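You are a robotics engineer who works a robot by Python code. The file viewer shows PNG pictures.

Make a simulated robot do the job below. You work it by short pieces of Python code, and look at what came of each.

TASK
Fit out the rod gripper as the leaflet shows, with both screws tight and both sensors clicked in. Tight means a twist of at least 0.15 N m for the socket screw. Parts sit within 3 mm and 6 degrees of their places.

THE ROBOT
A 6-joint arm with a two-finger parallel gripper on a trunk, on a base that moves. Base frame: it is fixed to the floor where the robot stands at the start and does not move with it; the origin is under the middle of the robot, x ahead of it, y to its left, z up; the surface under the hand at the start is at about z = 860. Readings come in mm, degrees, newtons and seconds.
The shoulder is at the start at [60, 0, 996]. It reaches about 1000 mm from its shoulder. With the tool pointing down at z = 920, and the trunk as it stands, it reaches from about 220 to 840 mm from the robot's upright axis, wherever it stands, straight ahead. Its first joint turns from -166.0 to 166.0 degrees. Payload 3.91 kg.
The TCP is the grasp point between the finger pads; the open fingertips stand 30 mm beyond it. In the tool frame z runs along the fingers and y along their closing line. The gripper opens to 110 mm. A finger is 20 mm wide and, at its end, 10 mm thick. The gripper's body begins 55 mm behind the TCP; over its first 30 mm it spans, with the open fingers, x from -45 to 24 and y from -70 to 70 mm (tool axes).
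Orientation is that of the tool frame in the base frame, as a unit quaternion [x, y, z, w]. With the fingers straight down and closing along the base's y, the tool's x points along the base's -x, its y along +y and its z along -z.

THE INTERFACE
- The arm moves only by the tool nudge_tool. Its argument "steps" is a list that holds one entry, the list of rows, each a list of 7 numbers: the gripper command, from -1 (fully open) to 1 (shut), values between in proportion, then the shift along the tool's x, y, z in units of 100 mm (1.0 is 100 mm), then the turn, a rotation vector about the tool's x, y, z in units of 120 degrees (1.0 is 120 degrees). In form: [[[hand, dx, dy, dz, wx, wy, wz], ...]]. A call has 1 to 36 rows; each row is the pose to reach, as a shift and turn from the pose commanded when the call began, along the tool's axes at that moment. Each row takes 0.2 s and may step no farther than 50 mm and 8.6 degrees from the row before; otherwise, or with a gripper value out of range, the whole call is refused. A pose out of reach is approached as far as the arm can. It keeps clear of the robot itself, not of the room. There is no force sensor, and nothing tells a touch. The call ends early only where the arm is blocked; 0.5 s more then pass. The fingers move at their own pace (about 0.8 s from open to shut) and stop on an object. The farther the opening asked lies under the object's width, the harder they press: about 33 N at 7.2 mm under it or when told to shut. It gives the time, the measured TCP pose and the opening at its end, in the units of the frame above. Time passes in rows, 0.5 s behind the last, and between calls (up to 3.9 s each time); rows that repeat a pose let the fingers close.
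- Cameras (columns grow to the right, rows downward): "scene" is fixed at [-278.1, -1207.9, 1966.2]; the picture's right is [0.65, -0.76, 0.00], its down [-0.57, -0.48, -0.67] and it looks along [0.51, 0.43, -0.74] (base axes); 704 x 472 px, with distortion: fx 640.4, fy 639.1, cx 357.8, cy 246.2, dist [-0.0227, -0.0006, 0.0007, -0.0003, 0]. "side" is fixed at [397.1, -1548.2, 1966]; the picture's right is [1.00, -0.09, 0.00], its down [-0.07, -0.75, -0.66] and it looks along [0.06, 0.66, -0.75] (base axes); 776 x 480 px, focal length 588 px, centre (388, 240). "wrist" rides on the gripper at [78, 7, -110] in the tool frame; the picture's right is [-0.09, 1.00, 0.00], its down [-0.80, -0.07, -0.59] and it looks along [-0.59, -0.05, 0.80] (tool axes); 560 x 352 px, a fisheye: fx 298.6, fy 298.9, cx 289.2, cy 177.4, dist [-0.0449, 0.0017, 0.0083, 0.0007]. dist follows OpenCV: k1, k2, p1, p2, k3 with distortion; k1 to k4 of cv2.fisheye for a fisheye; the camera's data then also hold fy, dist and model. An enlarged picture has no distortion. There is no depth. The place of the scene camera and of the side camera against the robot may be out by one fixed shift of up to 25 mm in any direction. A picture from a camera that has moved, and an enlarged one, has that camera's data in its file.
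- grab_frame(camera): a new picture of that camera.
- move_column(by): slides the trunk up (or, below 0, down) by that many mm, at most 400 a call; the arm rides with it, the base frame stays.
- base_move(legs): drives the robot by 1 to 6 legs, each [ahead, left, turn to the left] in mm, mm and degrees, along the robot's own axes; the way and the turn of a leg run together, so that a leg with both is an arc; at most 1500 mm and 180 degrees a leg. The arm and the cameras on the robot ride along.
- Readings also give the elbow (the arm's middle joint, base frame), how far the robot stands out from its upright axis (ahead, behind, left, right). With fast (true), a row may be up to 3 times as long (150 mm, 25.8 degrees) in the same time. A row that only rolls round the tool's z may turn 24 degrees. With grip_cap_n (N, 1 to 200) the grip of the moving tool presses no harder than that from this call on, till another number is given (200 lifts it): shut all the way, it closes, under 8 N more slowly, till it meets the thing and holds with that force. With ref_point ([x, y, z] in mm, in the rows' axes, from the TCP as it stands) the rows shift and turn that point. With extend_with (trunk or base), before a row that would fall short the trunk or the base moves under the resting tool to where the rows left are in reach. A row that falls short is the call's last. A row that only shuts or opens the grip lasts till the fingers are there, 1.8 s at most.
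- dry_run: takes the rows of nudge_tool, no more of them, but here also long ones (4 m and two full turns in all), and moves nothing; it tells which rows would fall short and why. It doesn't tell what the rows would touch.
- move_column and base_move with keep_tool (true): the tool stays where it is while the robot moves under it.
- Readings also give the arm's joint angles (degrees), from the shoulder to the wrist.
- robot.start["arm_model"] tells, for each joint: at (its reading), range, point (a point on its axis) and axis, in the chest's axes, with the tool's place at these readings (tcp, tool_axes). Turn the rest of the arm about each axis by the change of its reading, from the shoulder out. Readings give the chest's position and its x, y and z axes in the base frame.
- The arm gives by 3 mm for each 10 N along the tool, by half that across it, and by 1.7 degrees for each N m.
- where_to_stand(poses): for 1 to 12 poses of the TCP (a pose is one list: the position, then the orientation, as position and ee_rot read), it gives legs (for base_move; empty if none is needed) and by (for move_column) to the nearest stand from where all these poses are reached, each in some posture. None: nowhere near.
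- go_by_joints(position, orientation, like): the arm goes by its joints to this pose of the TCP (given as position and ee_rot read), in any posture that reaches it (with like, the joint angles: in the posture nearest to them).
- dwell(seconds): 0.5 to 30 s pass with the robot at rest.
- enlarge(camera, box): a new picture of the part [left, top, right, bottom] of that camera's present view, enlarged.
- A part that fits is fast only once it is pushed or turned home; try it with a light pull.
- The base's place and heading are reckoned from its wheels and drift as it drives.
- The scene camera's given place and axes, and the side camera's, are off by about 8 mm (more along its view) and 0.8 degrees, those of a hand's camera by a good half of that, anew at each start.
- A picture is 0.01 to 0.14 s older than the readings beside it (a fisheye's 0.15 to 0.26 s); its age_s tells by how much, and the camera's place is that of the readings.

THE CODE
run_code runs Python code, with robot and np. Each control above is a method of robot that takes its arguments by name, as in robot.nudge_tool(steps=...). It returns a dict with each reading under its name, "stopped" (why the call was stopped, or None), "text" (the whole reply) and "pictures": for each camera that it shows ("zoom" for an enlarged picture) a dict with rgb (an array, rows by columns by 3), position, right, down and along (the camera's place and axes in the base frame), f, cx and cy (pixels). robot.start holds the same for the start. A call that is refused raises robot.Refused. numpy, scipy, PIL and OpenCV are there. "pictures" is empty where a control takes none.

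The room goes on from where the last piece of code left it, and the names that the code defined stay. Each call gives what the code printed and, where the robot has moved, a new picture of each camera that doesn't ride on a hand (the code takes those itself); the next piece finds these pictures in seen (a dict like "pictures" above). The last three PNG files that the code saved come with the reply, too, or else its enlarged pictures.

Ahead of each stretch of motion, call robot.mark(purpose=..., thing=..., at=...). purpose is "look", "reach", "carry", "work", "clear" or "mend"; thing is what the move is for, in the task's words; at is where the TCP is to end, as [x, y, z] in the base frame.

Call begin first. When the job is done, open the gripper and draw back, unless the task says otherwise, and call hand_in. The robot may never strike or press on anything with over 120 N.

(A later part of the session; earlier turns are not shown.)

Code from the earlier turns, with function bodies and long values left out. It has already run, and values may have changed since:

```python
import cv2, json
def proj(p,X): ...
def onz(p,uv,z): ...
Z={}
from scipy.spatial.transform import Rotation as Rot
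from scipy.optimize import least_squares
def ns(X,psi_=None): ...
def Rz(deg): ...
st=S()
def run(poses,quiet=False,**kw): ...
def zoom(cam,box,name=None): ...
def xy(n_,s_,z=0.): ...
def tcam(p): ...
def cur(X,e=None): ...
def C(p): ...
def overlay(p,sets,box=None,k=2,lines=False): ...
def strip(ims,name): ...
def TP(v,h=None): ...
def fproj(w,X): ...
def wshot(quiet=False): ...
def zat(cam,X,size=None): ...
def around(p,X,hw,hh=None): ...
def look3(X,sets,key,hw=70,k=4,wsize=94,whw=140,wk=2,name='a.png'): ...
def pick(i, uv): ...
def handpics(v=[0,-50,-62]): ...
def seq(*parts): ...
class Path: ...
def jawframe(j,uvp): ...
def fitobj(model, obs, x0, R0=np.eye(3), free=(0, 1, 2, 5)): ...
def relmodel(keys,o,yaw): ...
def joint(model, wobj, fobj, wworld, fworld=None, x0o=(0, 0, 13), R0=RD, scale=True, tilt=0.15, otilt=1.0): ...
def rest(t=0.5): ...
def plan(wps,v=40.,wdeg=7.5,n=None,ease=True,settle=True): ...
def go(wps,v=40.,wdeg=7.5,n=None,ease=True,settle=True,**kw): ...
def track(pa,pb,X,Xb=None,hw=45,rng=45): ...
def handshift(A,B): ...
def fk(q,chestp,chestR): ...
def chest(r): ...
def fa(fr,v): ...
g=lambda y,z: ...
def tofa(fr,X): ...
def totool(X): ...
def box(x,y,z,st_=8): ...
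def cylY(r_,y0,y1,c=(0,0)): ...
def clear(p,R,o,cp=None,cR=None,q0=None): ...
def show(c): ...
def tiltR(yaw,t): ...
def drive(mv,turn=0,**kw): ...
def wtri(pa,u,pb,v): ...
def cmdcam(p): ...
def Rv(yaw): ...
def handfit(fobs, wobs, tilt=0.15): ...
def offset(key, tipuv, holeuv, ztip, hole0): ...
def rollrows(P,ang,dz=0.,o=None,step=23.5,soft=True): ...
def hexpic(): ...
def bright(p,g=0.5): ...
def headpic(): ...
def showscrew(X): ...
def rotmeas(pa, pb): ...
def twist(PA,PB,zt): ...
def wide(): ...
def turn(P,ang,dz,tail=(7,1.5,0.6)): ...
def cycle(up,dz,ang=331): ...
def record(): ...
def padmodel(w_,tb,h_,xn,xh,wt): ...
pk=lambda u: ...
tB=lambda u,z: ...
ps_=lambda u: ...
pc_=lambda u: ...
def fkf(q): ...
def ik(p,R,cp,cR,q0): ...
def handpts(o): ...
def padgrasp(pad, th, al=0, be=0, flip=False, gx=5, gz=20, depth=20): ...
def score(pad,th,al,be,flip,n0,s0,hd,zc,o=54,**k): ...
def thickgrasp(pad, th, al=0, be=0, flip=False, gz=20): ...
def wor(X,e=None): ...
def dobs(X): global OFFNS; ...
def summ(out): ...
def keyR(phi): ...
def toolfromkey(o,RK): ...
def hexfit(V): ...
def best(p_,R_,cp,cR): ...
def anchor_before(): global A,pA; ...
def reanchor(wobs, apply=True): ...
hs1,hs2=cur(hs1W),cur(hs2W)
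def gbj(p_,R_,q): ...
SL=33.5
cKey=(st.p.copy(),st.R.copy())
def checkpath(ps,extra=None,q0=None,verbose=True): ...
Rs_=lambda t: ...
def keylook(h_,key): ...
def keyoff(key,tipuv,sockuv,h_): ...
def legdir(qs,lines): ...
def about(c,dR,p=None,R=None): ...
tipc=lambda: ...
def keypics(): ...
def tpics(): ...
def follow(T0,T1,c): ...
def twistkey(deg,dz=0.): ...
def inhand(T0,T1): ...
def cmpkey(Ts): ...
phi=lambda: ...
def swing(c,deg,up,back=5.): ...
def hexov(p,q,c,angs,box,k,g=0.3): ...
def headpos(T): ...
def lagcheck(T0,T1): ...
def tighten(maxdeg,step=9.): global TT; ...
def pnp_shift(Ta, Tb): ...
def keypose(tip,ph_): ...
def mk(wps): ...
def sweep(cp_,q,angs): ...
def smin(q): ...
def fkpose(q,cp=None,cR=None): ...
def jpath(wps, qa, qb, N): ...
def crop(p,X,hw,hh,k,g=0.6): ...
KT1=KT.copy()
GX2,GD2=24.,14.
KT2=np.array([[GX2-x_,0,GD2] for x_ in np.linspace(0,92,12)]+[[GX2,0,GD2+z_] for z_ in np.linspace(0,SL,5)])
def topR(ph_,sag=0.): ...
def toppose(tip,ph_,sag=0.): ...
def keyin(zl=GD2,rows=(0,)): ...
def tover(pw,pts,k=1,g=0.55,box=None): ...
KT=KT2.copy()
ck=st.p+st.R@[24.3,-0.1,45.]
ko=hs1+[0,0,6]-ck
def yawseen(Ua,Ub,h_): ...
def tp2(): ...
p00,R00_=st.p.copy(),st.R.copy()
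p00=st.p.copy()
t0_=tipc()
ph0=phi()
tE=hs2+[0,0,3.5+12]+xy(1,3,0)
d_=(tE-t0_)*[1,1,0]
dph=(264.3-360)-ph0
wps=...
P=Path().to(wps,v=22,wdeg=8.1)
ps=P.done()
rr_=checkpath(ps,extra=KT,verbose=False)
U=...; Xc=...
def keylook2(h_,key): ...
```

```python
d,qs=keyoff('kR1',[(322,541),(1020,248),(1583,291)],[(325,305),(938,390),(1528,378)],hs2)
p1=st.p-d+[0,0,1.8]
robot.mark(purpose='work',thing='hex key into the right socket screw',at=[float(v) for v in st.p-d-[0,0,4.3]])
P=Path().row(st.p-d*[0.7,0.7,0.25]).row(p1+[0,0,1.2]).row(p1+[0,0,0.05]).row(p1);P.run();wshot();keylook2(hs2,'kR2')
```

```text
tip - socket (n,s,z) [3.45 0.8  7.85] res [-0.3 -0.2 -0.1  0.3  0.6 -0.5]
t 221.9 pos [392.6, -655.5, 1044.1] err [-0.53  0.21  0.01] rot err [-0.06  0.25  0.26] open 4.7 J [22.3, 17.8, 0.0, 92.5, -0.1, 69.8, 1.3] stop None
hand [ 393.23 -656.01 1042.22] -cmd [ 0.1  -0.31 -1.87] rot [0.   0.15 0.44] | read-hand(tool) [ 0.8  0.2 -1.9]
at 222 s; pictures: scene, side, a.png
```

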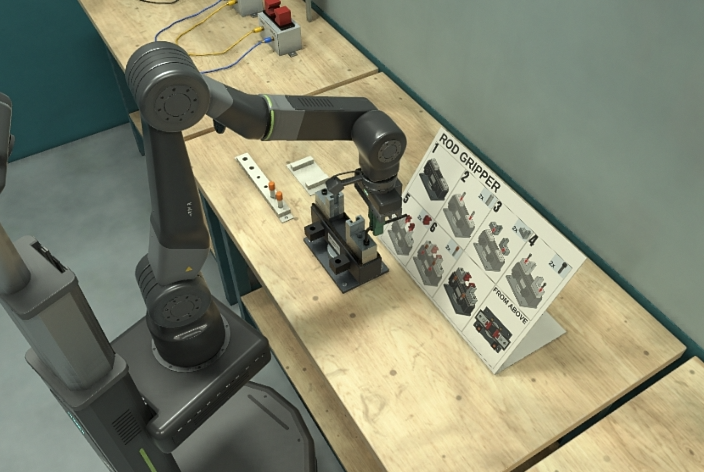

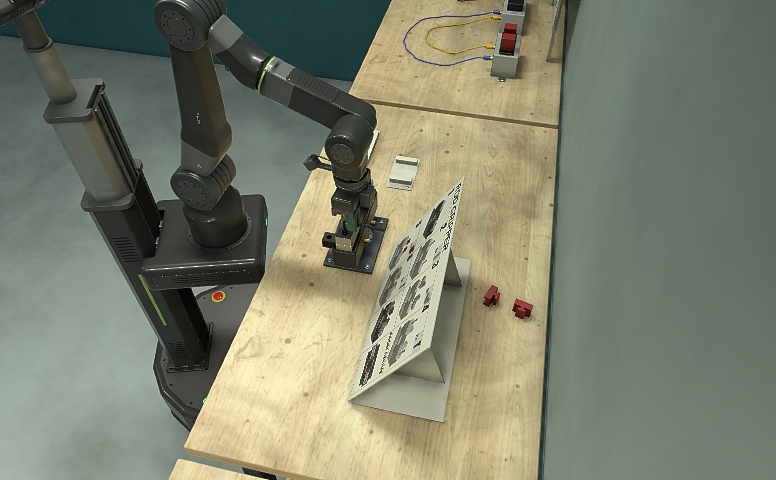

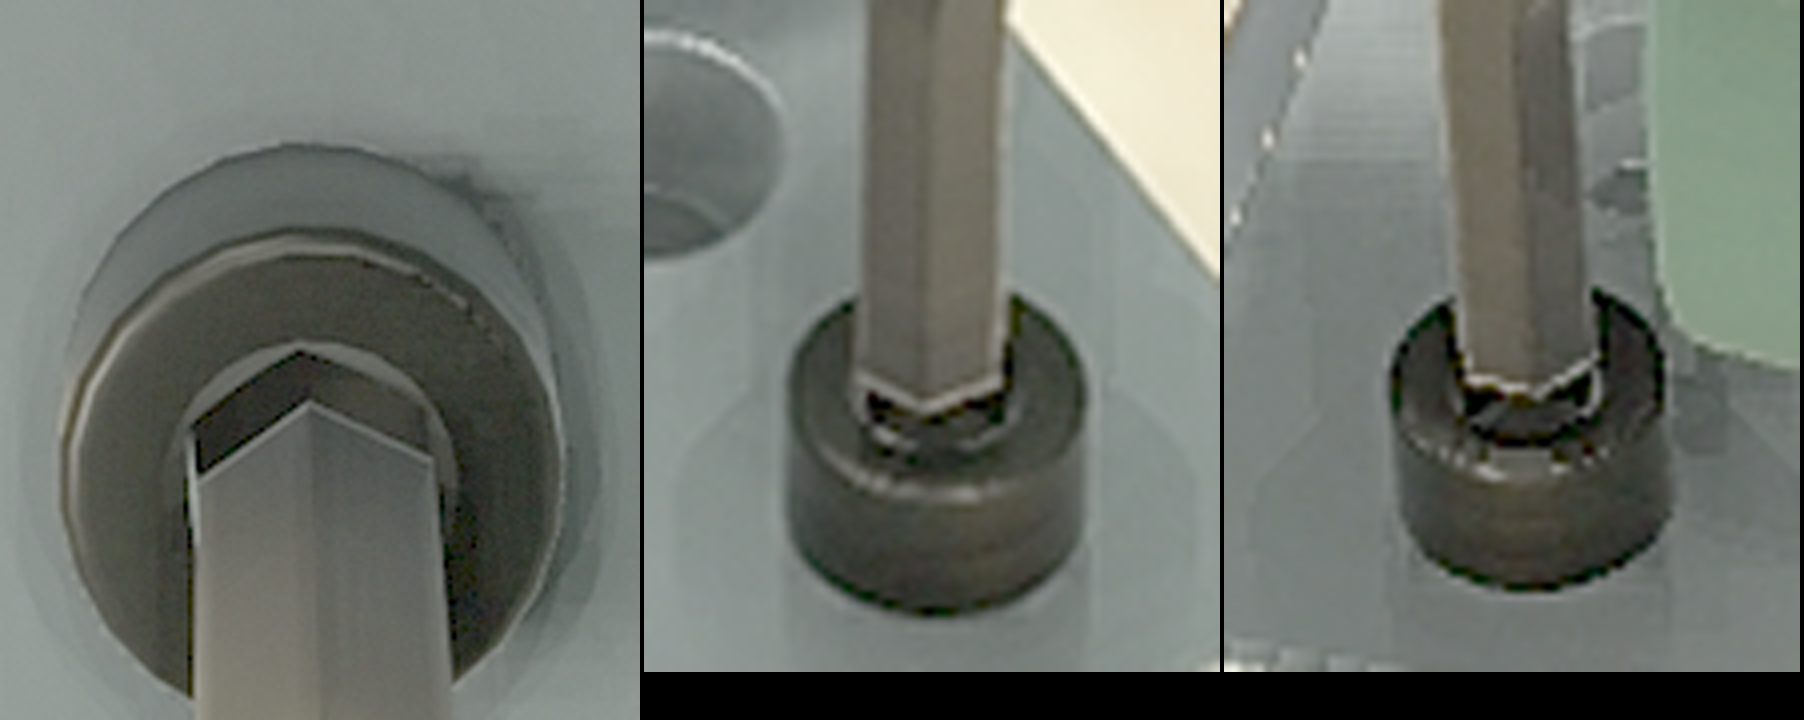

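```python
d,qs=keyoff('kR2',[(322,541),(931,352),(1527,345)],[(313,485),(938,390),(1528,378)],hs2)
p1=st.p-d
P=Path().row(p1+[0,0,0.6]).row(p1-[0,0,1.8]).row(p1-[0,0,4.2]).row(p1-[0,0,4.4]).row(p1-[0,0,4.41]);P.run();wshot()
ck=st.p+st.R@[24.3,-0.1,45.];ko=hs2+[0,0,6]-ck;print(ns(ko))
UU=[tp2()];U=UU[0];Xc=hs2+[0,0,20]
strip([tover(U['w'],KT2),crop(U['sc'],Xc,110,110,3)[0],crop(U['si'],Xc,110,110,3)[0]],'a.png')
```

```text
tip - socket (n,s,z) [ 0.22 -0.12  2.44] res [-0.4 -2.8  2.7 -0.8  0.8 -0.8]
t 223.0 pos [393.3, -653.9, 1041.6] err [0.41 1.85 4.36] rot err [-0.04  0.36  0.26] open 4.7 J [22.2, 18.1, 0.0, 92.6, -0.1, 69.6, 1.4] stop None
hand [ 395.04 -654.94 1040.09] -cmd [2.16 0.81 2.84] rot [0.04 0.32 0.51] | read-hand(tool) [ 2.   0.3 -1.5]
[ 2.98 -2.39  0.9 ]
at 223 s; pictures: scene, side, a.png
```

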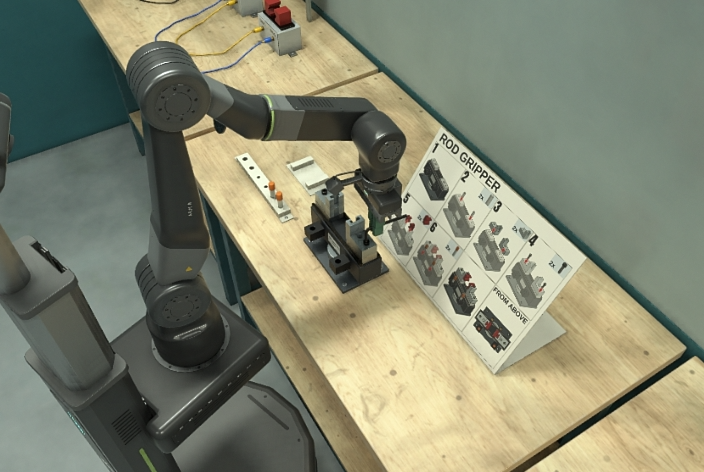

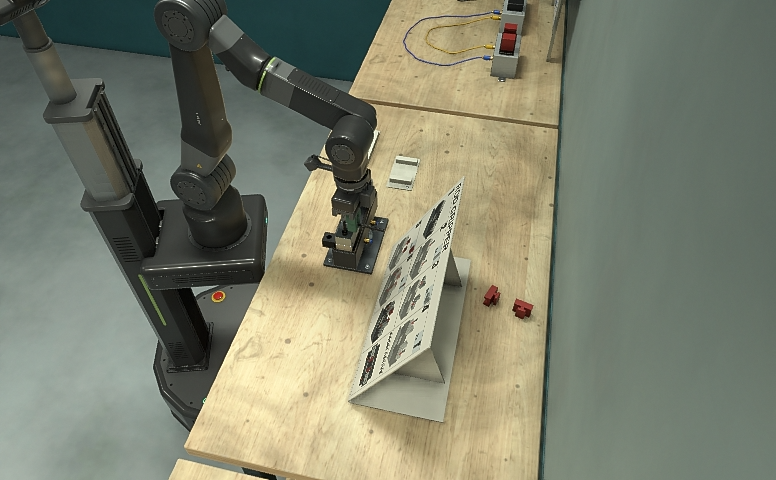

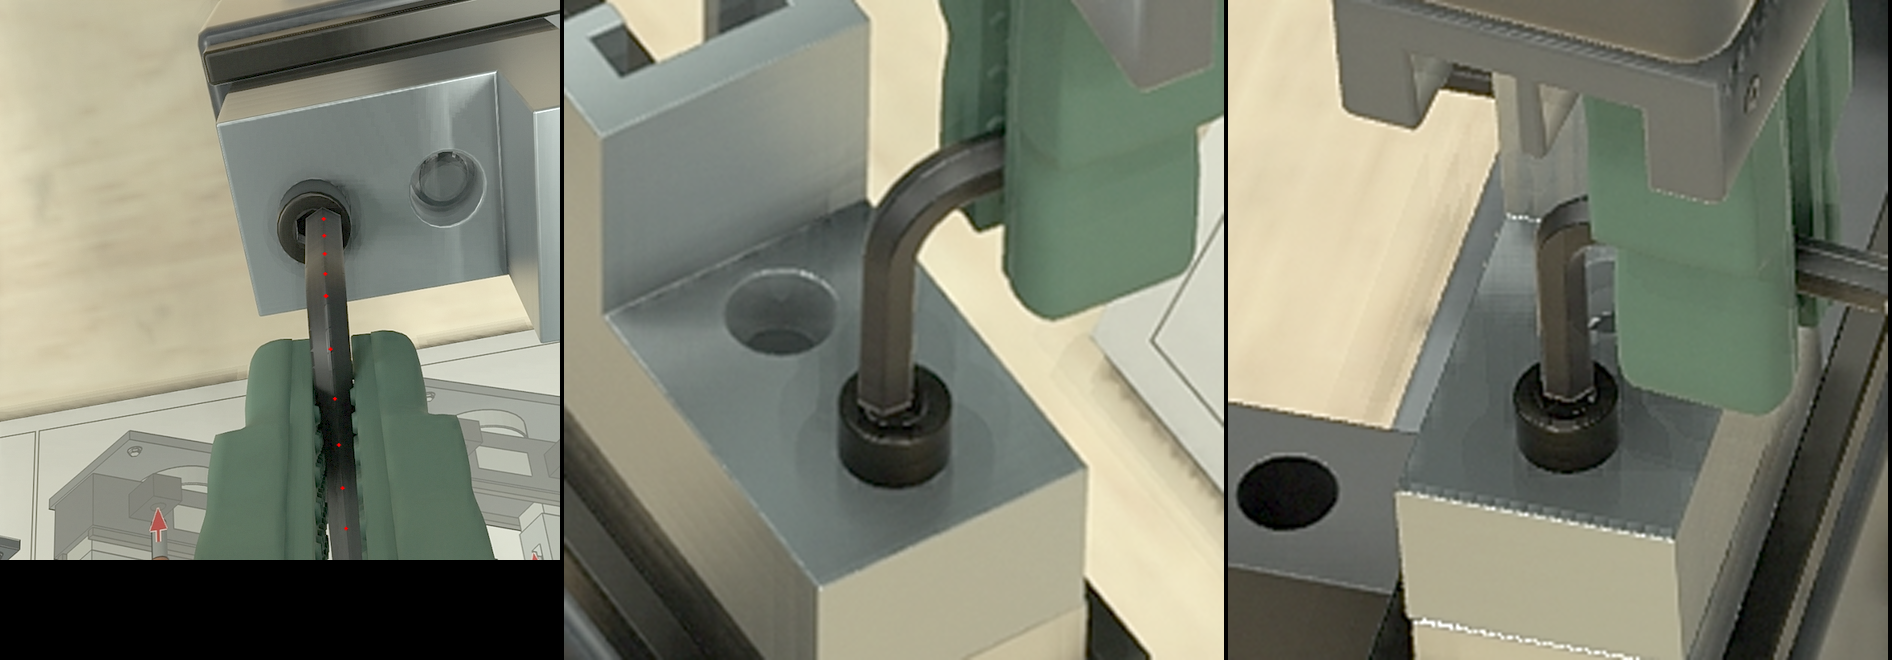

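```python
keylook2(hs2,'kR3')
```

```text
at 223 s; pictures: a.png
```

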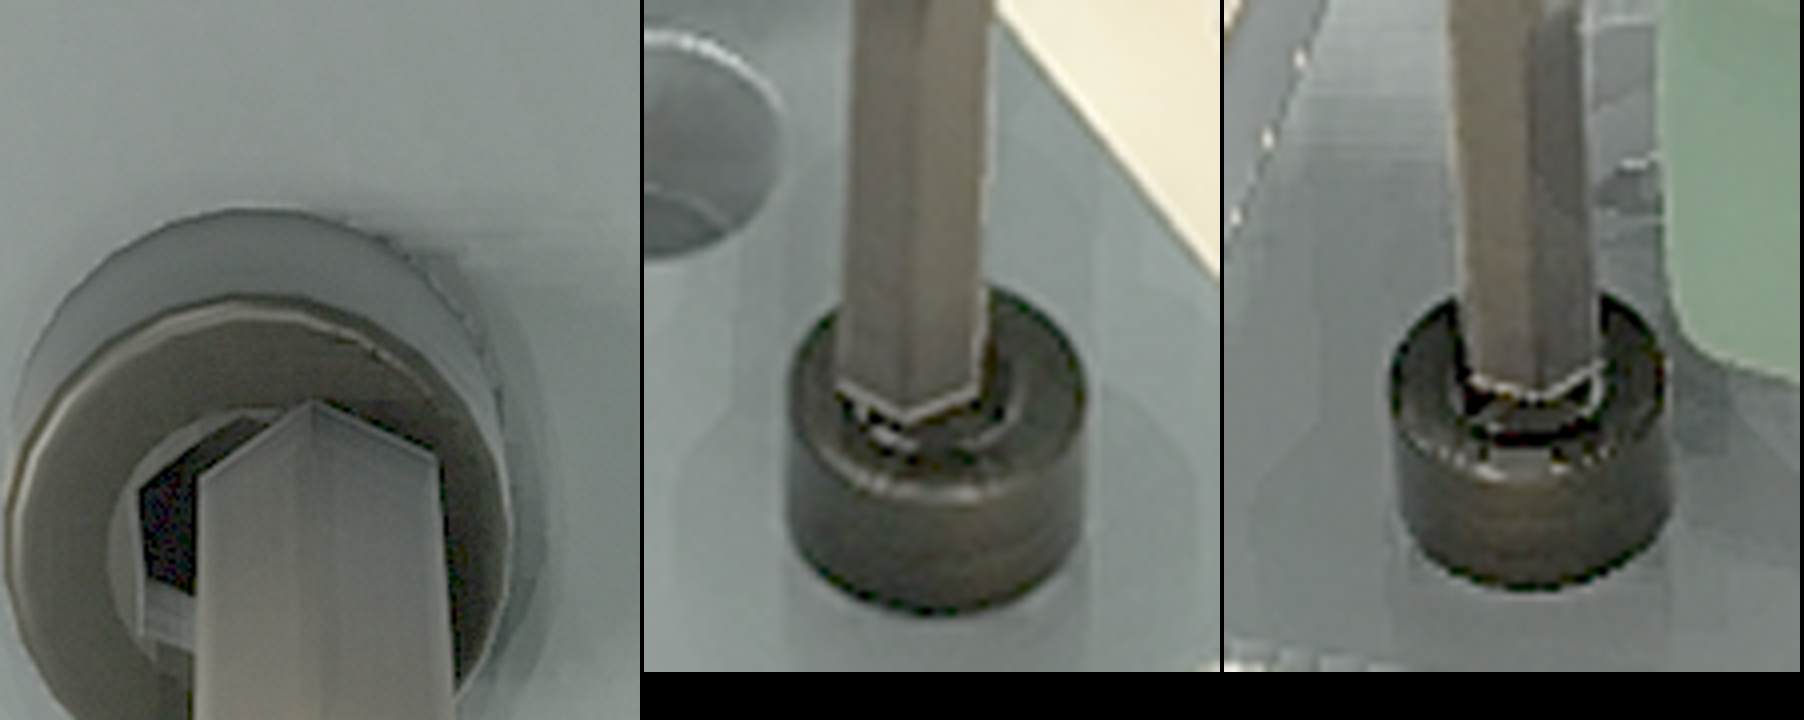

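```python
p1=st.p.copy();sh=st.R@[-0.2,-1.5,0]
P=Path().row(p1+[0,0,3.6]+0.2*sh).row(p1+[0,0,3.4]+sh).row(p1+[0,0,2.8]+sh).row(p1+[0,0,2.75]+sh);P.run();wshot();keylook2(hs2,'kR4')
```

```text
t 223.9 pos [392.4, -656.8, 1040.8] err [-0.07  0.4   0.81] rot err [0.07 0.34 0.26] open 4.7 J [22.5, 18.1, 0.0, 92.7, -0.1, 69.4, 1.1] stop None
hand [ 393.35 -656.43 1039.35] -cmd [ 0.89  0.78 -0.64] rot [-0.04  0.22  0.41] | read-hand(tool) [ 0.7 -0.7 -1.4]
at 224 s; pictures: scene, side, a.png
```

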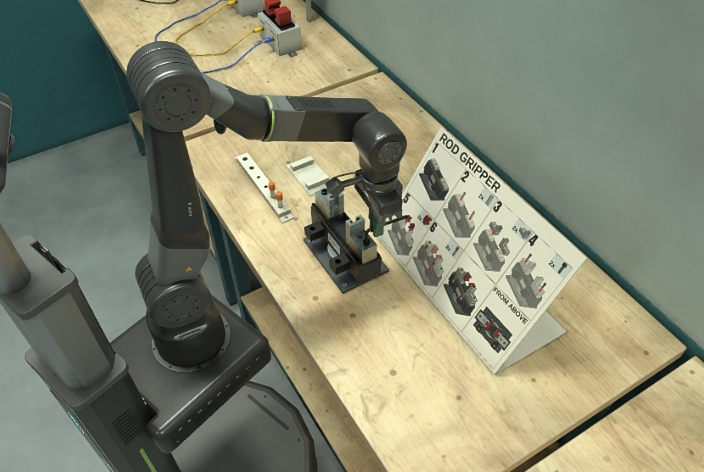

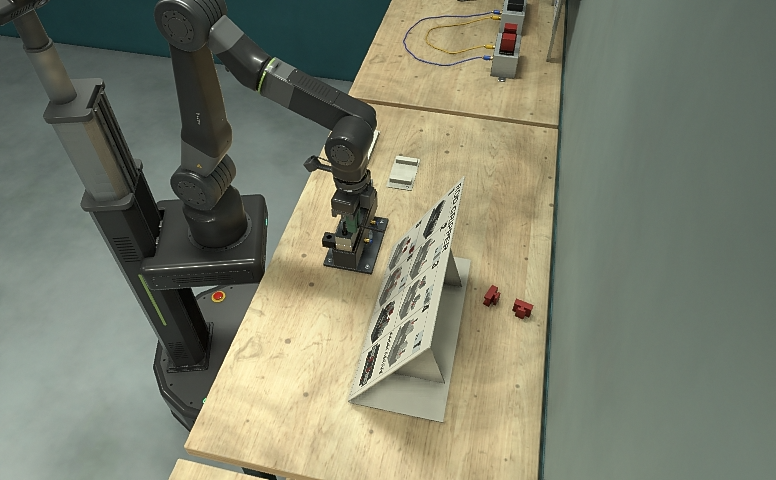

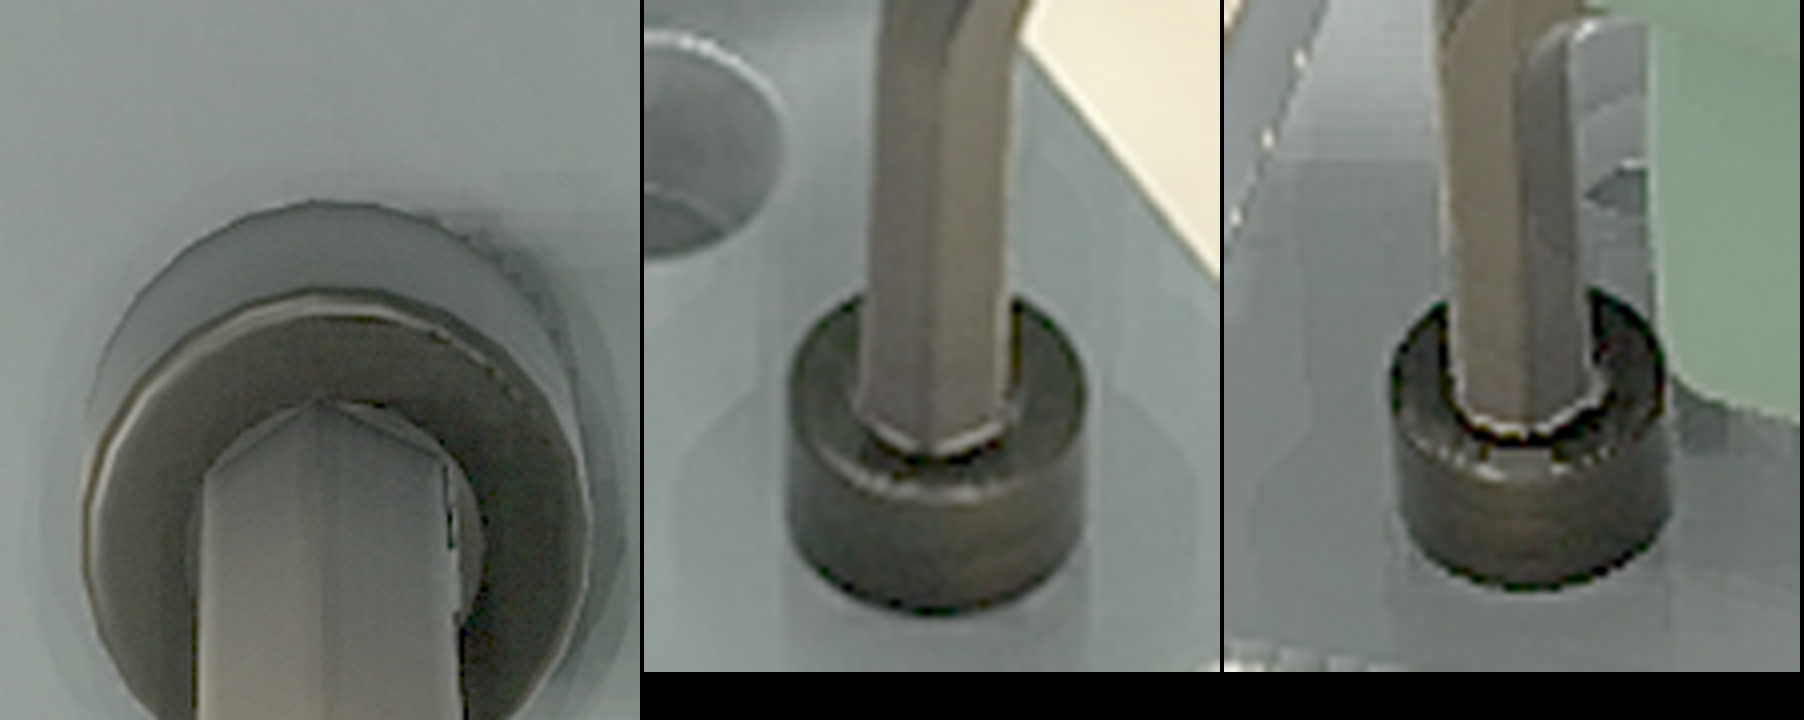

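```python
p1=st.p.copy();sh=st.R@[0,0.45,0]
P=Path().row(p1-[0,0,1.2]+sh*0.6).row(p1-[0,0,2.8]+sh).row(p1-[0,0,3.0]+sh).row(p1-[0,0,3.01]+sh);P.run();wshot();keylook2(hs2,'kR5')
```

```text
t 224.8 pos [392.8, -657.6, 1038.1] err [ 0.15 -0.81  1.12] rot err [-0.06  0.25  0.26] open 4.7 J [22.4, 18.3, 0.0, 93.1, -0.1, 68.7, 1.1] stop None
hand [ 393.38 -657.02 1036.15] -cmd [ 0.73 -0.23 -0.83] rot [-0.03  0.06  0.4 ] | read-hand(tool) [ 0.3 -0.8 -1.9]
at 225 s; pictures: scene, side, a.png
```

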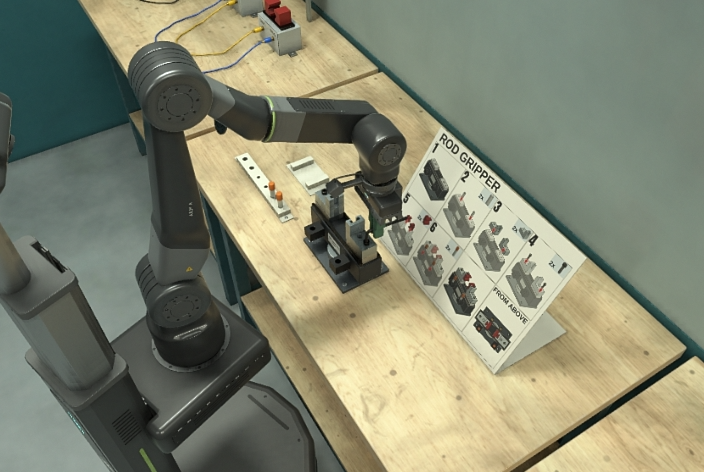

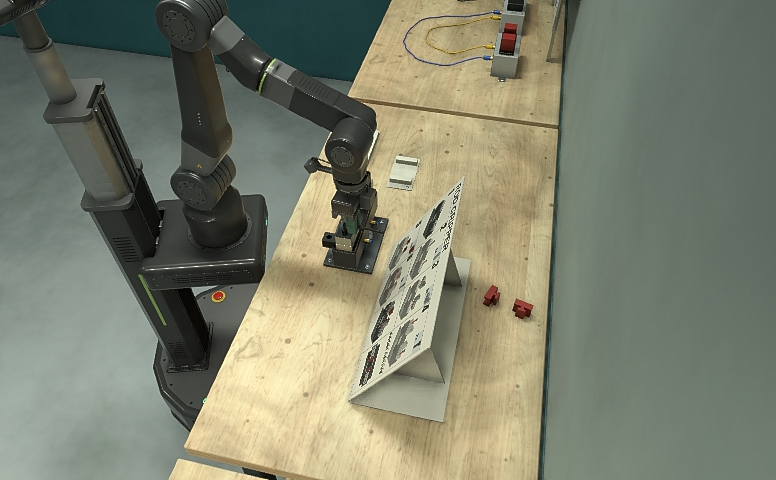

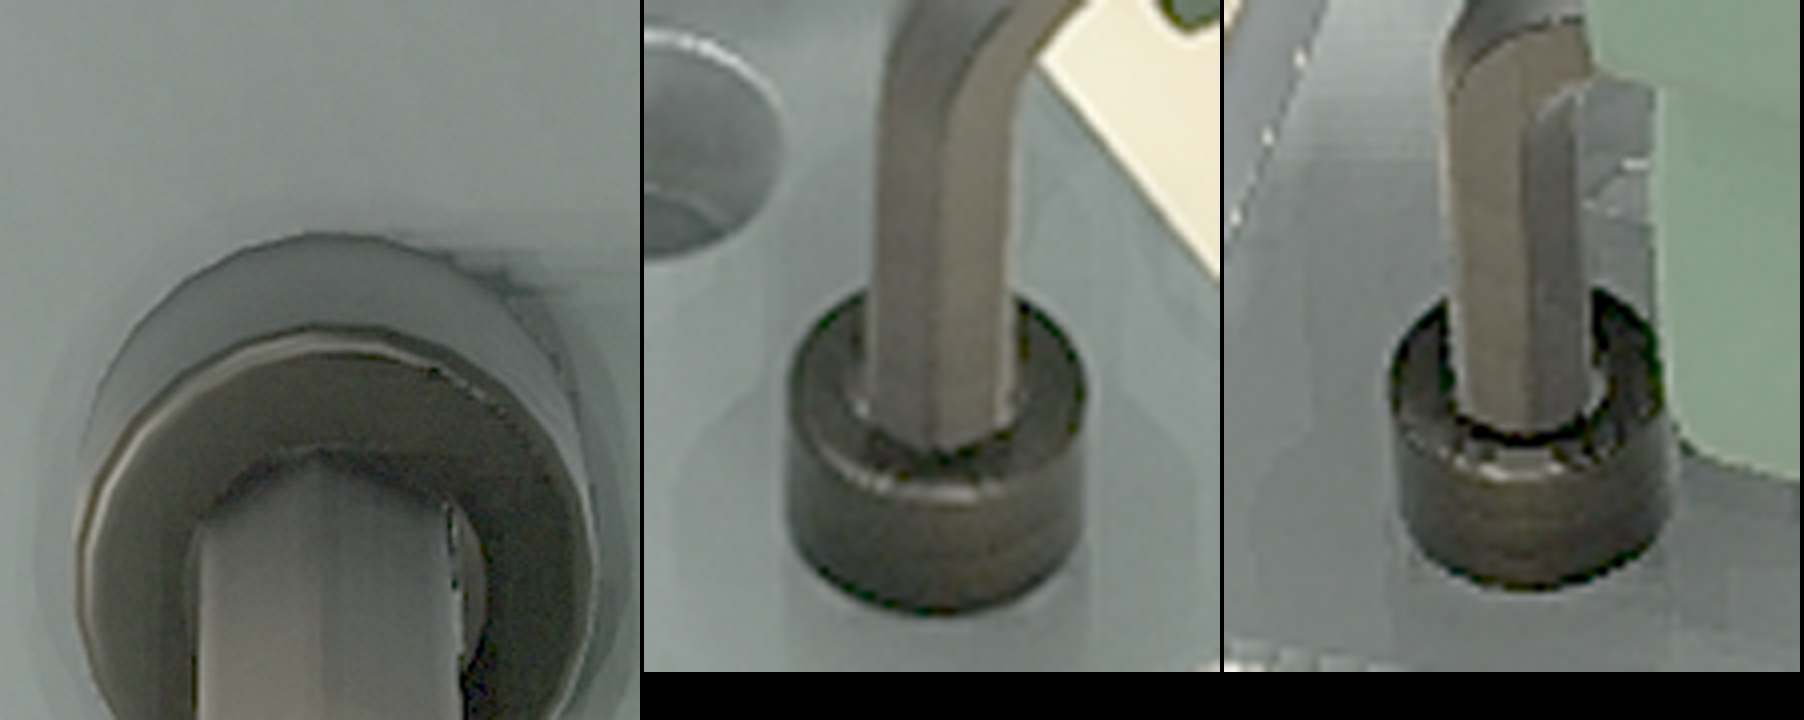

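```python
ck=st.p+st.R@[24.3,0.5,45.];ko=hs2+[0,0,6]-ck
robot.mark(purpose='work',thing='right socket screw',at=[float(v) for v in about(ck,Rz(-80))[0]])
UU=[tp2()];o0=st.r['opening'];done=0
def twist2(deg,sh=np.zeros(3)):
    n=max(2,int(np.ceil(deg/4.5)));us=list(np.linspace(0,1,n+1)[1:]*0.985)+[1.0]
    return run([(about(ck,Rz(-deg*u),st.p+sh*u)[0],Rz(-deg*u)@st.R,0) for u in us],quiet=True)
sh=st.R@[0,0.5,0.3]
while done<90:
    d_=13 if done<10 else 9
    r=twist2(d_,sh);sh=np.zeros(3);done+=d_;wshot(True);UU.append(tp2());print(done,'lag',st.roff[2].round(2),st.off.round(1),end='');yawseen(UU[-2],UU[-1],hs2)
    if r['opening']>o0+0.4 or st.roff[2]>1.7 or r['stopped']:break
strip([bright(u['w'],0.55) for u in [UU[0]]+UU[-2:]],'a.png')
```

```text
13 lag 0.92 [ 0.7  1.6 -1.3]key end lost [0.6, 0.69]
   camera cmd -13.51 seen -11.35 [0.91, 0.92]; readings -12.47 open 4.9
22 lag 0.74 [ 0.4 -0.9 -1.3]   key end cmd -9.0 seen -8.39 [0.4, 0.8];   camera cmd -9.0 seen -8.12 [0.92, 0.94]; readings -9.18 open 4.9
31 lag 0.59 [-0.1 -1.5  0.3]   key end cmd -9.0 seen -8.54 [0.78, 0.58];   camera cmd -9.0 seen -4.54 [0.97, 0.85]; readings -9.15 open 4.9
40 lag 0.95 [1.8 0.1 0.3]   key end cmd -9.0 seen -8.42 [0.8, 0.53];   camera cmd -9.0 seen -7.78 [0.96, 0.46]; readings -8.64 open 4.9
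49 lag 0.85 [ 0.6  0.9 -0.4]   key end cmd -9.0 seen -8.68 [0.82, 0.35];   camera cmd -9.0 seen -8.86 [0.95, 0.2]; readings -9.1 open 5.0
58 lag 1.14 [ 1.6 -1.3 -1. ]   key end cmd -9.0 seen -8.33 [0.82, 0.48];   camera cmd -9.0 seen -7.44 [0.97, 0.1]; readings -8.71 open 5.0
67 lag 0.96 [ 1.6 -0.2 -2. ]   key end cmd -9.0 seen -9.0 [0.87, 0.66];   camera cmd -9.0 seen -7.56 [0.97, 0.29]; readings -9.18 open 5.0
76 lag 1.35 [ 2.7 -1.4 -1.4]   key end cmd -9.0 seen -7.66 [0.87, 0.73];   camera cmd -9.0 seen -6.69 [0.96, 0.5]; readings -8.61 open 5.3
at 231 s; pictures: scene, side, a.png
```

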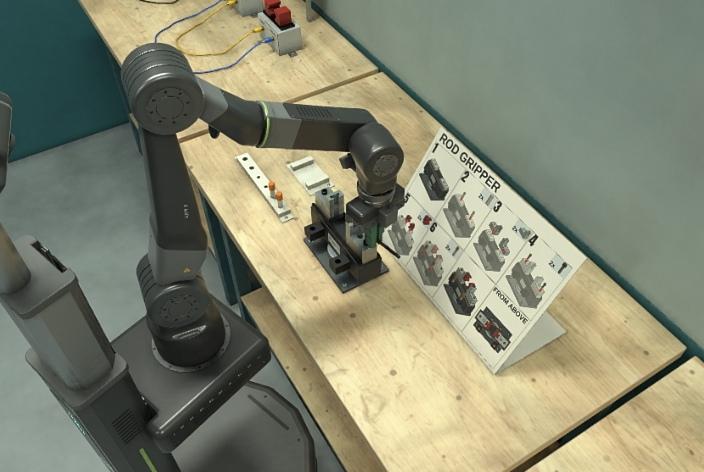

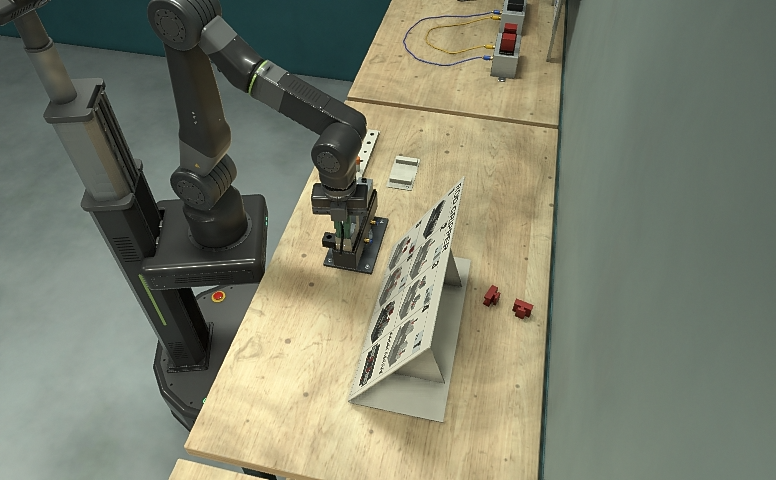

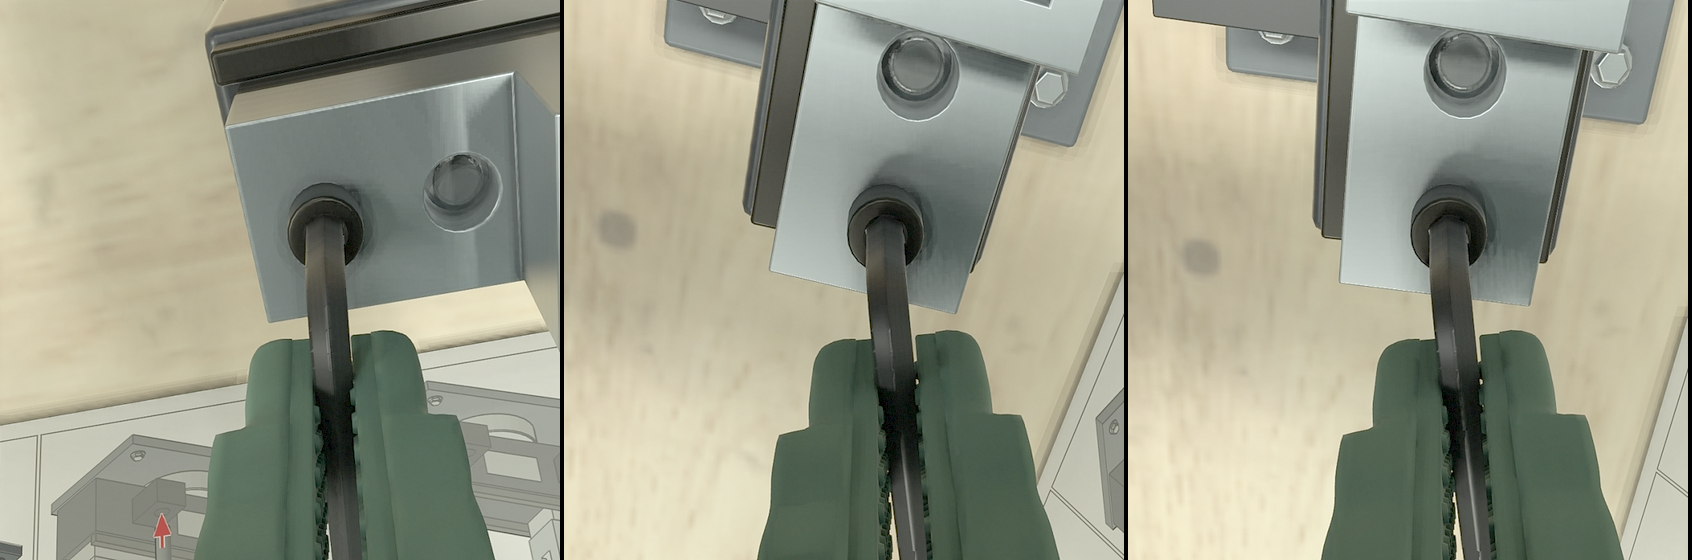

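```python
print('corner on stand (world0 ns)',ns(wor(cKey[0]+cKey[1]@KT1[0])),'end',ns(wor(cKey[0]+cKey[1]@KT1[11])),'tip',ns(wor(cKey[0]+cKey[1]@KT1[-1])))
print(phi(),st.r['joint angles'])
GX3,GD3=36.,22.
KT3=KT1+[GX3-40,0,GD3-24]
# unwound pose, key sagging 4 deg
pu,Ru=about(ck,Rz(6.5));c_=pu+Ru@[24.3,0,45.];Rs4=Ru@Rot.from_rotvec([0,4,0],degrees=True).as_matrix();ps4,_=about(c_,Rs4@Ru.T,pu,Ru)
corner=ps4+Rs4@KT2[0]
def roundkey(u,o_):
    R_=Rs4@Rot.from_rotvec([-60*u,0,0],degrees=True).as_matrix();return corner-R_@[GX2+(GX3-GX2)*min(1,2*u),0,GD2+(GD3-GD2)*u],R_,o_
print('short leg in new tool frame',roundkey(1,20)[1].T@Rs4[:,2],'wanted',(KT1[-1]-KT1[0])/SL)
checkpath([roundkey(u,22) for u in np.linspace(0,1,9)]);print([round(smin(clear(*roundkey(u,22),q0=[50,10,0,110,50,50,0])[0])) for u in (0.5,1)])
```

```text
corner on stand (world0 ns) [607.13 189.68 877.15] end [607.35  97.68 877.56] tip [640.63 189.76 877.  ]
188.30000000000004 [25.8, 16.6, 0.0, 95.1, 0.1, 68.2, 72.8]
short leg in new tool frame [ 0.   -0.87  0.5 ] wanted [ 0.   -0.87  0.5 ]
[ 560.  526. 1035.] [28. 18. 93.  4. 71. 64.] e 0.0 dq 9 fing jawR 19 127 448
[ 559.  529. 1036.] [30. 15. 96.  8. 64. 60.] e 0.0 dq 7 fing jawR 20 126 449
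[ 558.  533. 1036.] [33. 13. 99. 13. 58. 55.] e 0.0 dq 6 fing jawR 20 126 451
[ 556.  536. 1036.] [ 36.  11. 101.  19.  52.  48.] e 0.0 dq 7 fing jawR 21 127 449
[ 555.  540. 1036.] [ 40.  10. 103.  28.  48.  39.] e 0.0 dq 9 fing jawR 22 129 449
[ 552.  540. 1035.] [ 44.   9. 106.  39.  44.  28.] e 0.0 dq 11 fing jawR 21 131 450
[ 550.  541. 1034.] [ 48.   8. 108.  51.  43.  14.] e 0.0 dq 14 fing jawR 20 134 451
[ 547.  542. 1033.] [ 54.   9. 110.  65.  45.  -1.] e 0.0 dq 15 fing jawR 20 137 453
[ 545.  542. 1031.] [ 59.  11. 112.  78.  49. -16.] e 0.0 dq 15 fing jawR 19 141 455
[72, 68]
at 231 s; pictures: none, as the robot has not moved
```

```python
GX3,GD3=32.,21.;KT3=KT1+[GX3-40,0,GD3-24]
robot.mark(purpose='reach',thing='hex key, new grip for laying it back flat',at=[float(v) for v in roundkey(1,26)[0]])
P=Path().row(*about(ck,Rz(3.5))).row(pu,Ru).row(ps4,Rs4).row(o=14)
P.to([roundkey(u,o_) for u,o_ in((0.1,24),(0.25,27),(0.5,27),(0.75,27),(1.0,24))],v=10,wdeg=7.0)
P.run();wshot()
pw=zoom('wrist',[150,5,370,225]);Xc=corner+ko+Rs4@[-25,0,8];a=zat('scene',Xc);b=zat('side',Xc)
strip([tover(pw,KT3),crop(a,Xc,150,130,2)[0],crop(b,Xc,150,130,2)[0]],'a.png')
```

```text
t 235.3 pos [348.4, -680.4, 1029.9] err [-2.04  0.14 -0.93] rot err [ 0.07  0.31 -0.15] open 24.8 J [58.2, 10.6, 0.0, 112.8, 77.5, 47.9, -14.8] stop None
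hand [ 350.75 -683.18 1031.43] -cmd [ 0.31 -2.64  0.6 ] rot [-0.07  0.3  -0.17] | read-hand(tool) [ 2.5 -2.7 -1.3]
at 235 s; pictures: scene, side, a.png
```

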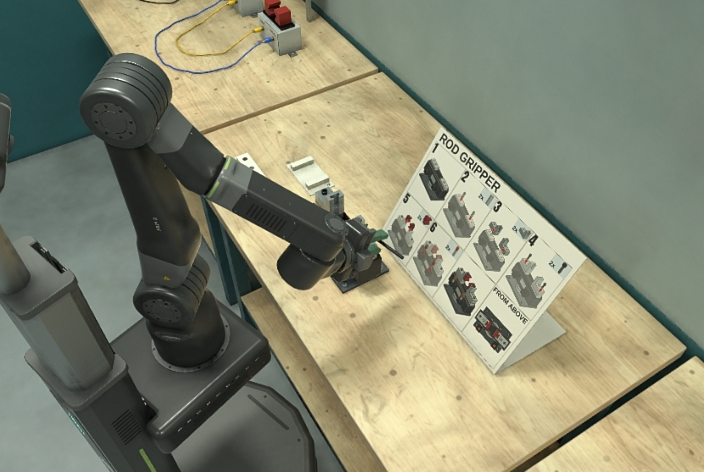

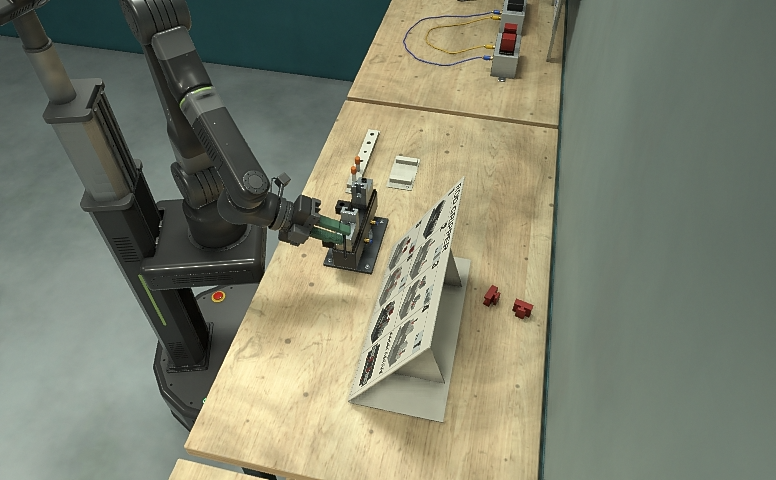

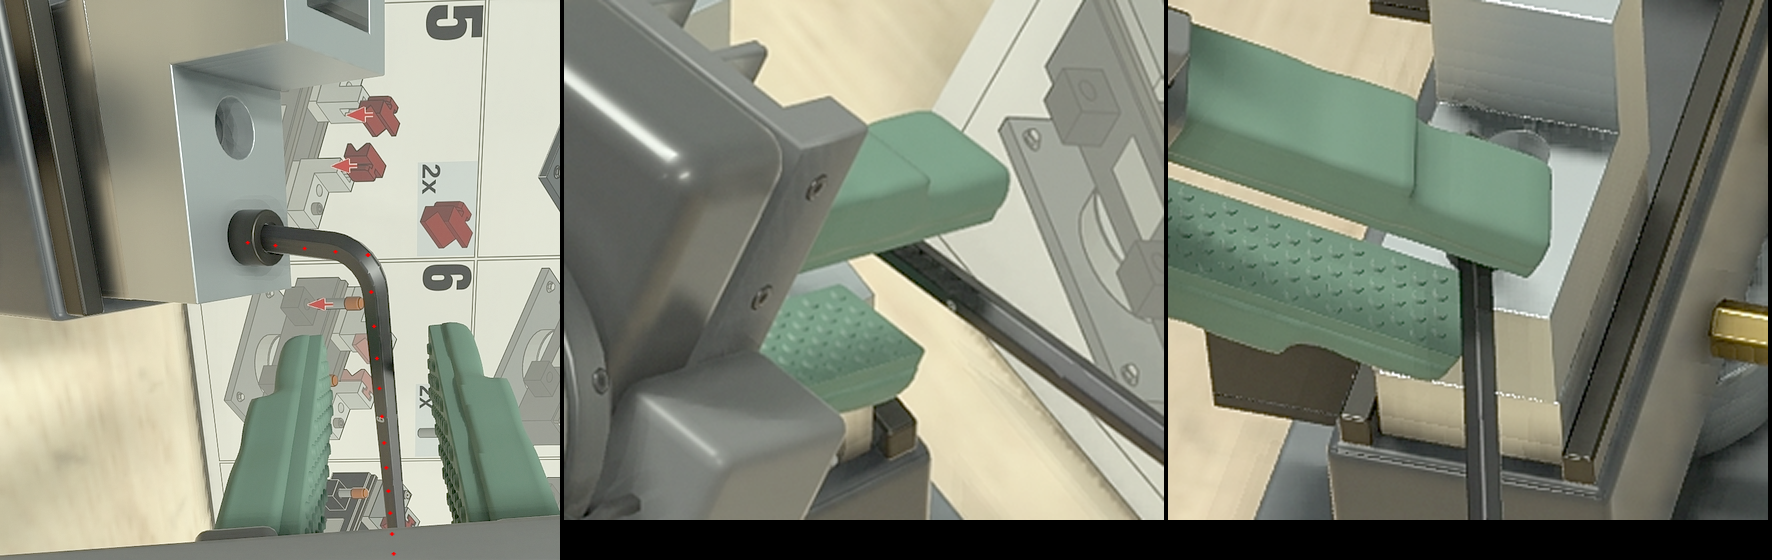

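```python
pw=zoom('wrist',[220,70,350,200]);tc=tcam(pw)
Xf=st.p+st.R@[0,0,28];a=zat('scene',Xf);b=zat('side',Xf)
ca,bxa=crop(a,Xf,110,90,3);cb,bxb=crop(b,Xf,110,90,3);print(bxa,bxb)
strip([bright(pw,0.55),ca,cb],'a.png')
```

```text
[242, 141, 462, 321] [277, 150, 497, 330]
at 235 s; pictures: a.png
```

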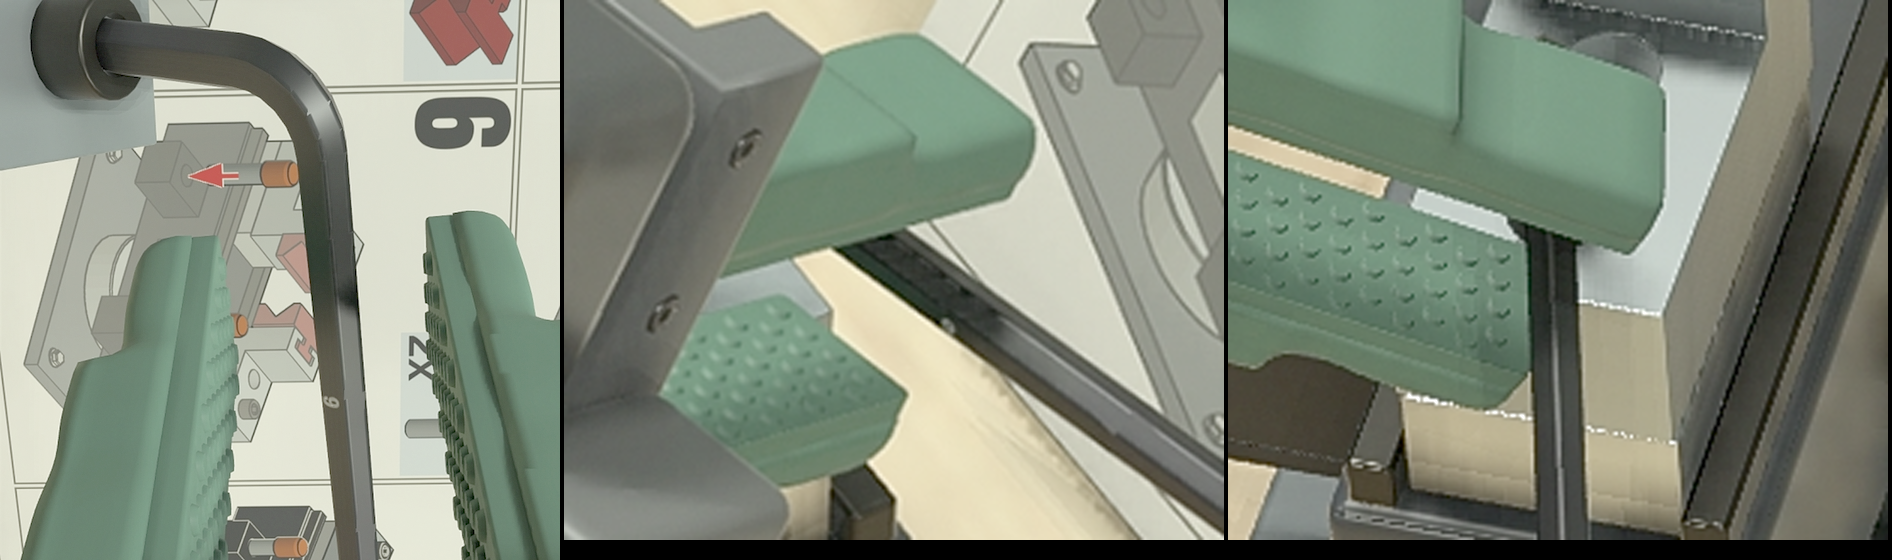

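```python
st.bx=[[0,0,560,560],bxa,bxb];st.ks=[1,3,3]
Rh=st.h[1];oo=12.4
fc={1:[([-10,-oo,30],(906,396)),([10,-oo,30],(785,295)),([-10,oo,30],(1010,197))],2:[([-10,-oo,30],(1528,372)),([10,-oo,30],(1528,240)),([-10,oo,30],(1632,253))]}
cams={1:C(a),2:C(b)};shf={}
for i in(1,2):
    e_=np.array([pick(i,u)-proj(cams[i],st.p+Rh@np.array(v_)) for v_,u in fc[i]]);shf[i]=e_.mean(0);print(e_.round(1))
lines={0:[(326,200),(336,320),(346,430),(356,540)],1:[(900,265),(1200,473)],2:[(1554,250),(1563,520)]}
def pl(i,V): return proj(tc,V) if i==0 else proj(cams[i],st.p+V@Rh.T)+shf[i]
def f(x):
    V=np.array([[20,x[0]+20*x[2],x[1]+20*x[3]],[-40,x[0]-40*x[2],x[1]-40*x[3]]]);r_=[]
    for i in lines:
        A_,B_=pl(i,V);t_=(B_-A_)/np.linalg.norm(B_-A_)
        for u in lines[i]:r_.append(np.cross(t_,pick(i,u)-A_)/(1.5 if i==0 else 0.7))
    return np.array(r_)
s=least_squares(f,[0,24,0,0]);print('y0,z0',s.x[:2].round(2),'slopes deg',np.degrees(s.x[2:]).round(1),f(s.x).round(1))
yk,zk_=s.x[:2];print('socket',onz(tc,[115,46],zk_+14.5).round(1),'fingers',onz(tc,[216,237],30).round(1),onz(tc,[427,217],30).round(1))
```

```text
[[ -6.6  -5.3]
 [ -3.4  -4.9]
 [ -2.9 -11.6]]
[[  0.8  -9.1]
 [ -0.2  -9.4]
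 [  4.2 -12. ]]
y0,z0 [ 0.95 26.05] slopes deg [-0.7 -3.1] [-0.7  0.3  0.7  1.1  0.4 -2.5 -0.3  1.4]
socket [ 31.7 -23.9  40.5] fingers [  9.9 -13.5  30. ] [10.2 13.3 30. ]
at 235 s; pictures: none, as the robot has not moved
```

```python
Rn=st.R@Rot.from_rotvec([0,2.8,-0.7],degrees=True).as_matrix();pn=st.p+st.R@[0,0.9,26.05]-Rn@[0,0,GD3]
KT=KT3.copy()
print('sag',np.degrees(np.arcsin(Rn[2,0])),'phi',(np.degrees(np.arctan2(*(-Rn[:,0])[[1,0]]))+18.1-90)%360,'short',ns(Rn@[0,-0.866,0.5]).round(3))
P=Path().row((st.p+pn)/2,Rn,18).row(pn,Rn,13).row(pn+[0,0,0.01],Rn,13);P.run();wshot()
pw=zoom('wrist',[220,70,350,200]);tc=tcam(pw);Xf=st.p+st.R@[0,0,28];a=zat('scene',Xf);b=zat('side',Xf)
ca,bxa=crop(a,Xf,110,90,3);cb,bxb=crop(b,Xf,110,90,3)
strip([tover(pw,KT3),ca,cb],'a.png')
```

```text
sag 4.788769013455143 phi 197.58450995030734 short [-0.02 -0.08 -1.  ]
t 236.1 pos [354.3, -681.6, 1028.0] err [-0.93  0.12 -1.02] rot err [0.29 0.17 0.  ] open 12.8 J [58.6, 12.6, 0.0, 111.4, 76.9, 51.1, -15.7] stop None
hand [ 355.02 -681.87 1027.69] -cmd [-0.21 -0.15 -1.33] rot [0.1  0.25 0.27] | read-hand(tool) [ 0.3 -0.1 -0.8]
at 236 s; pictures: scene, side, a.png
```

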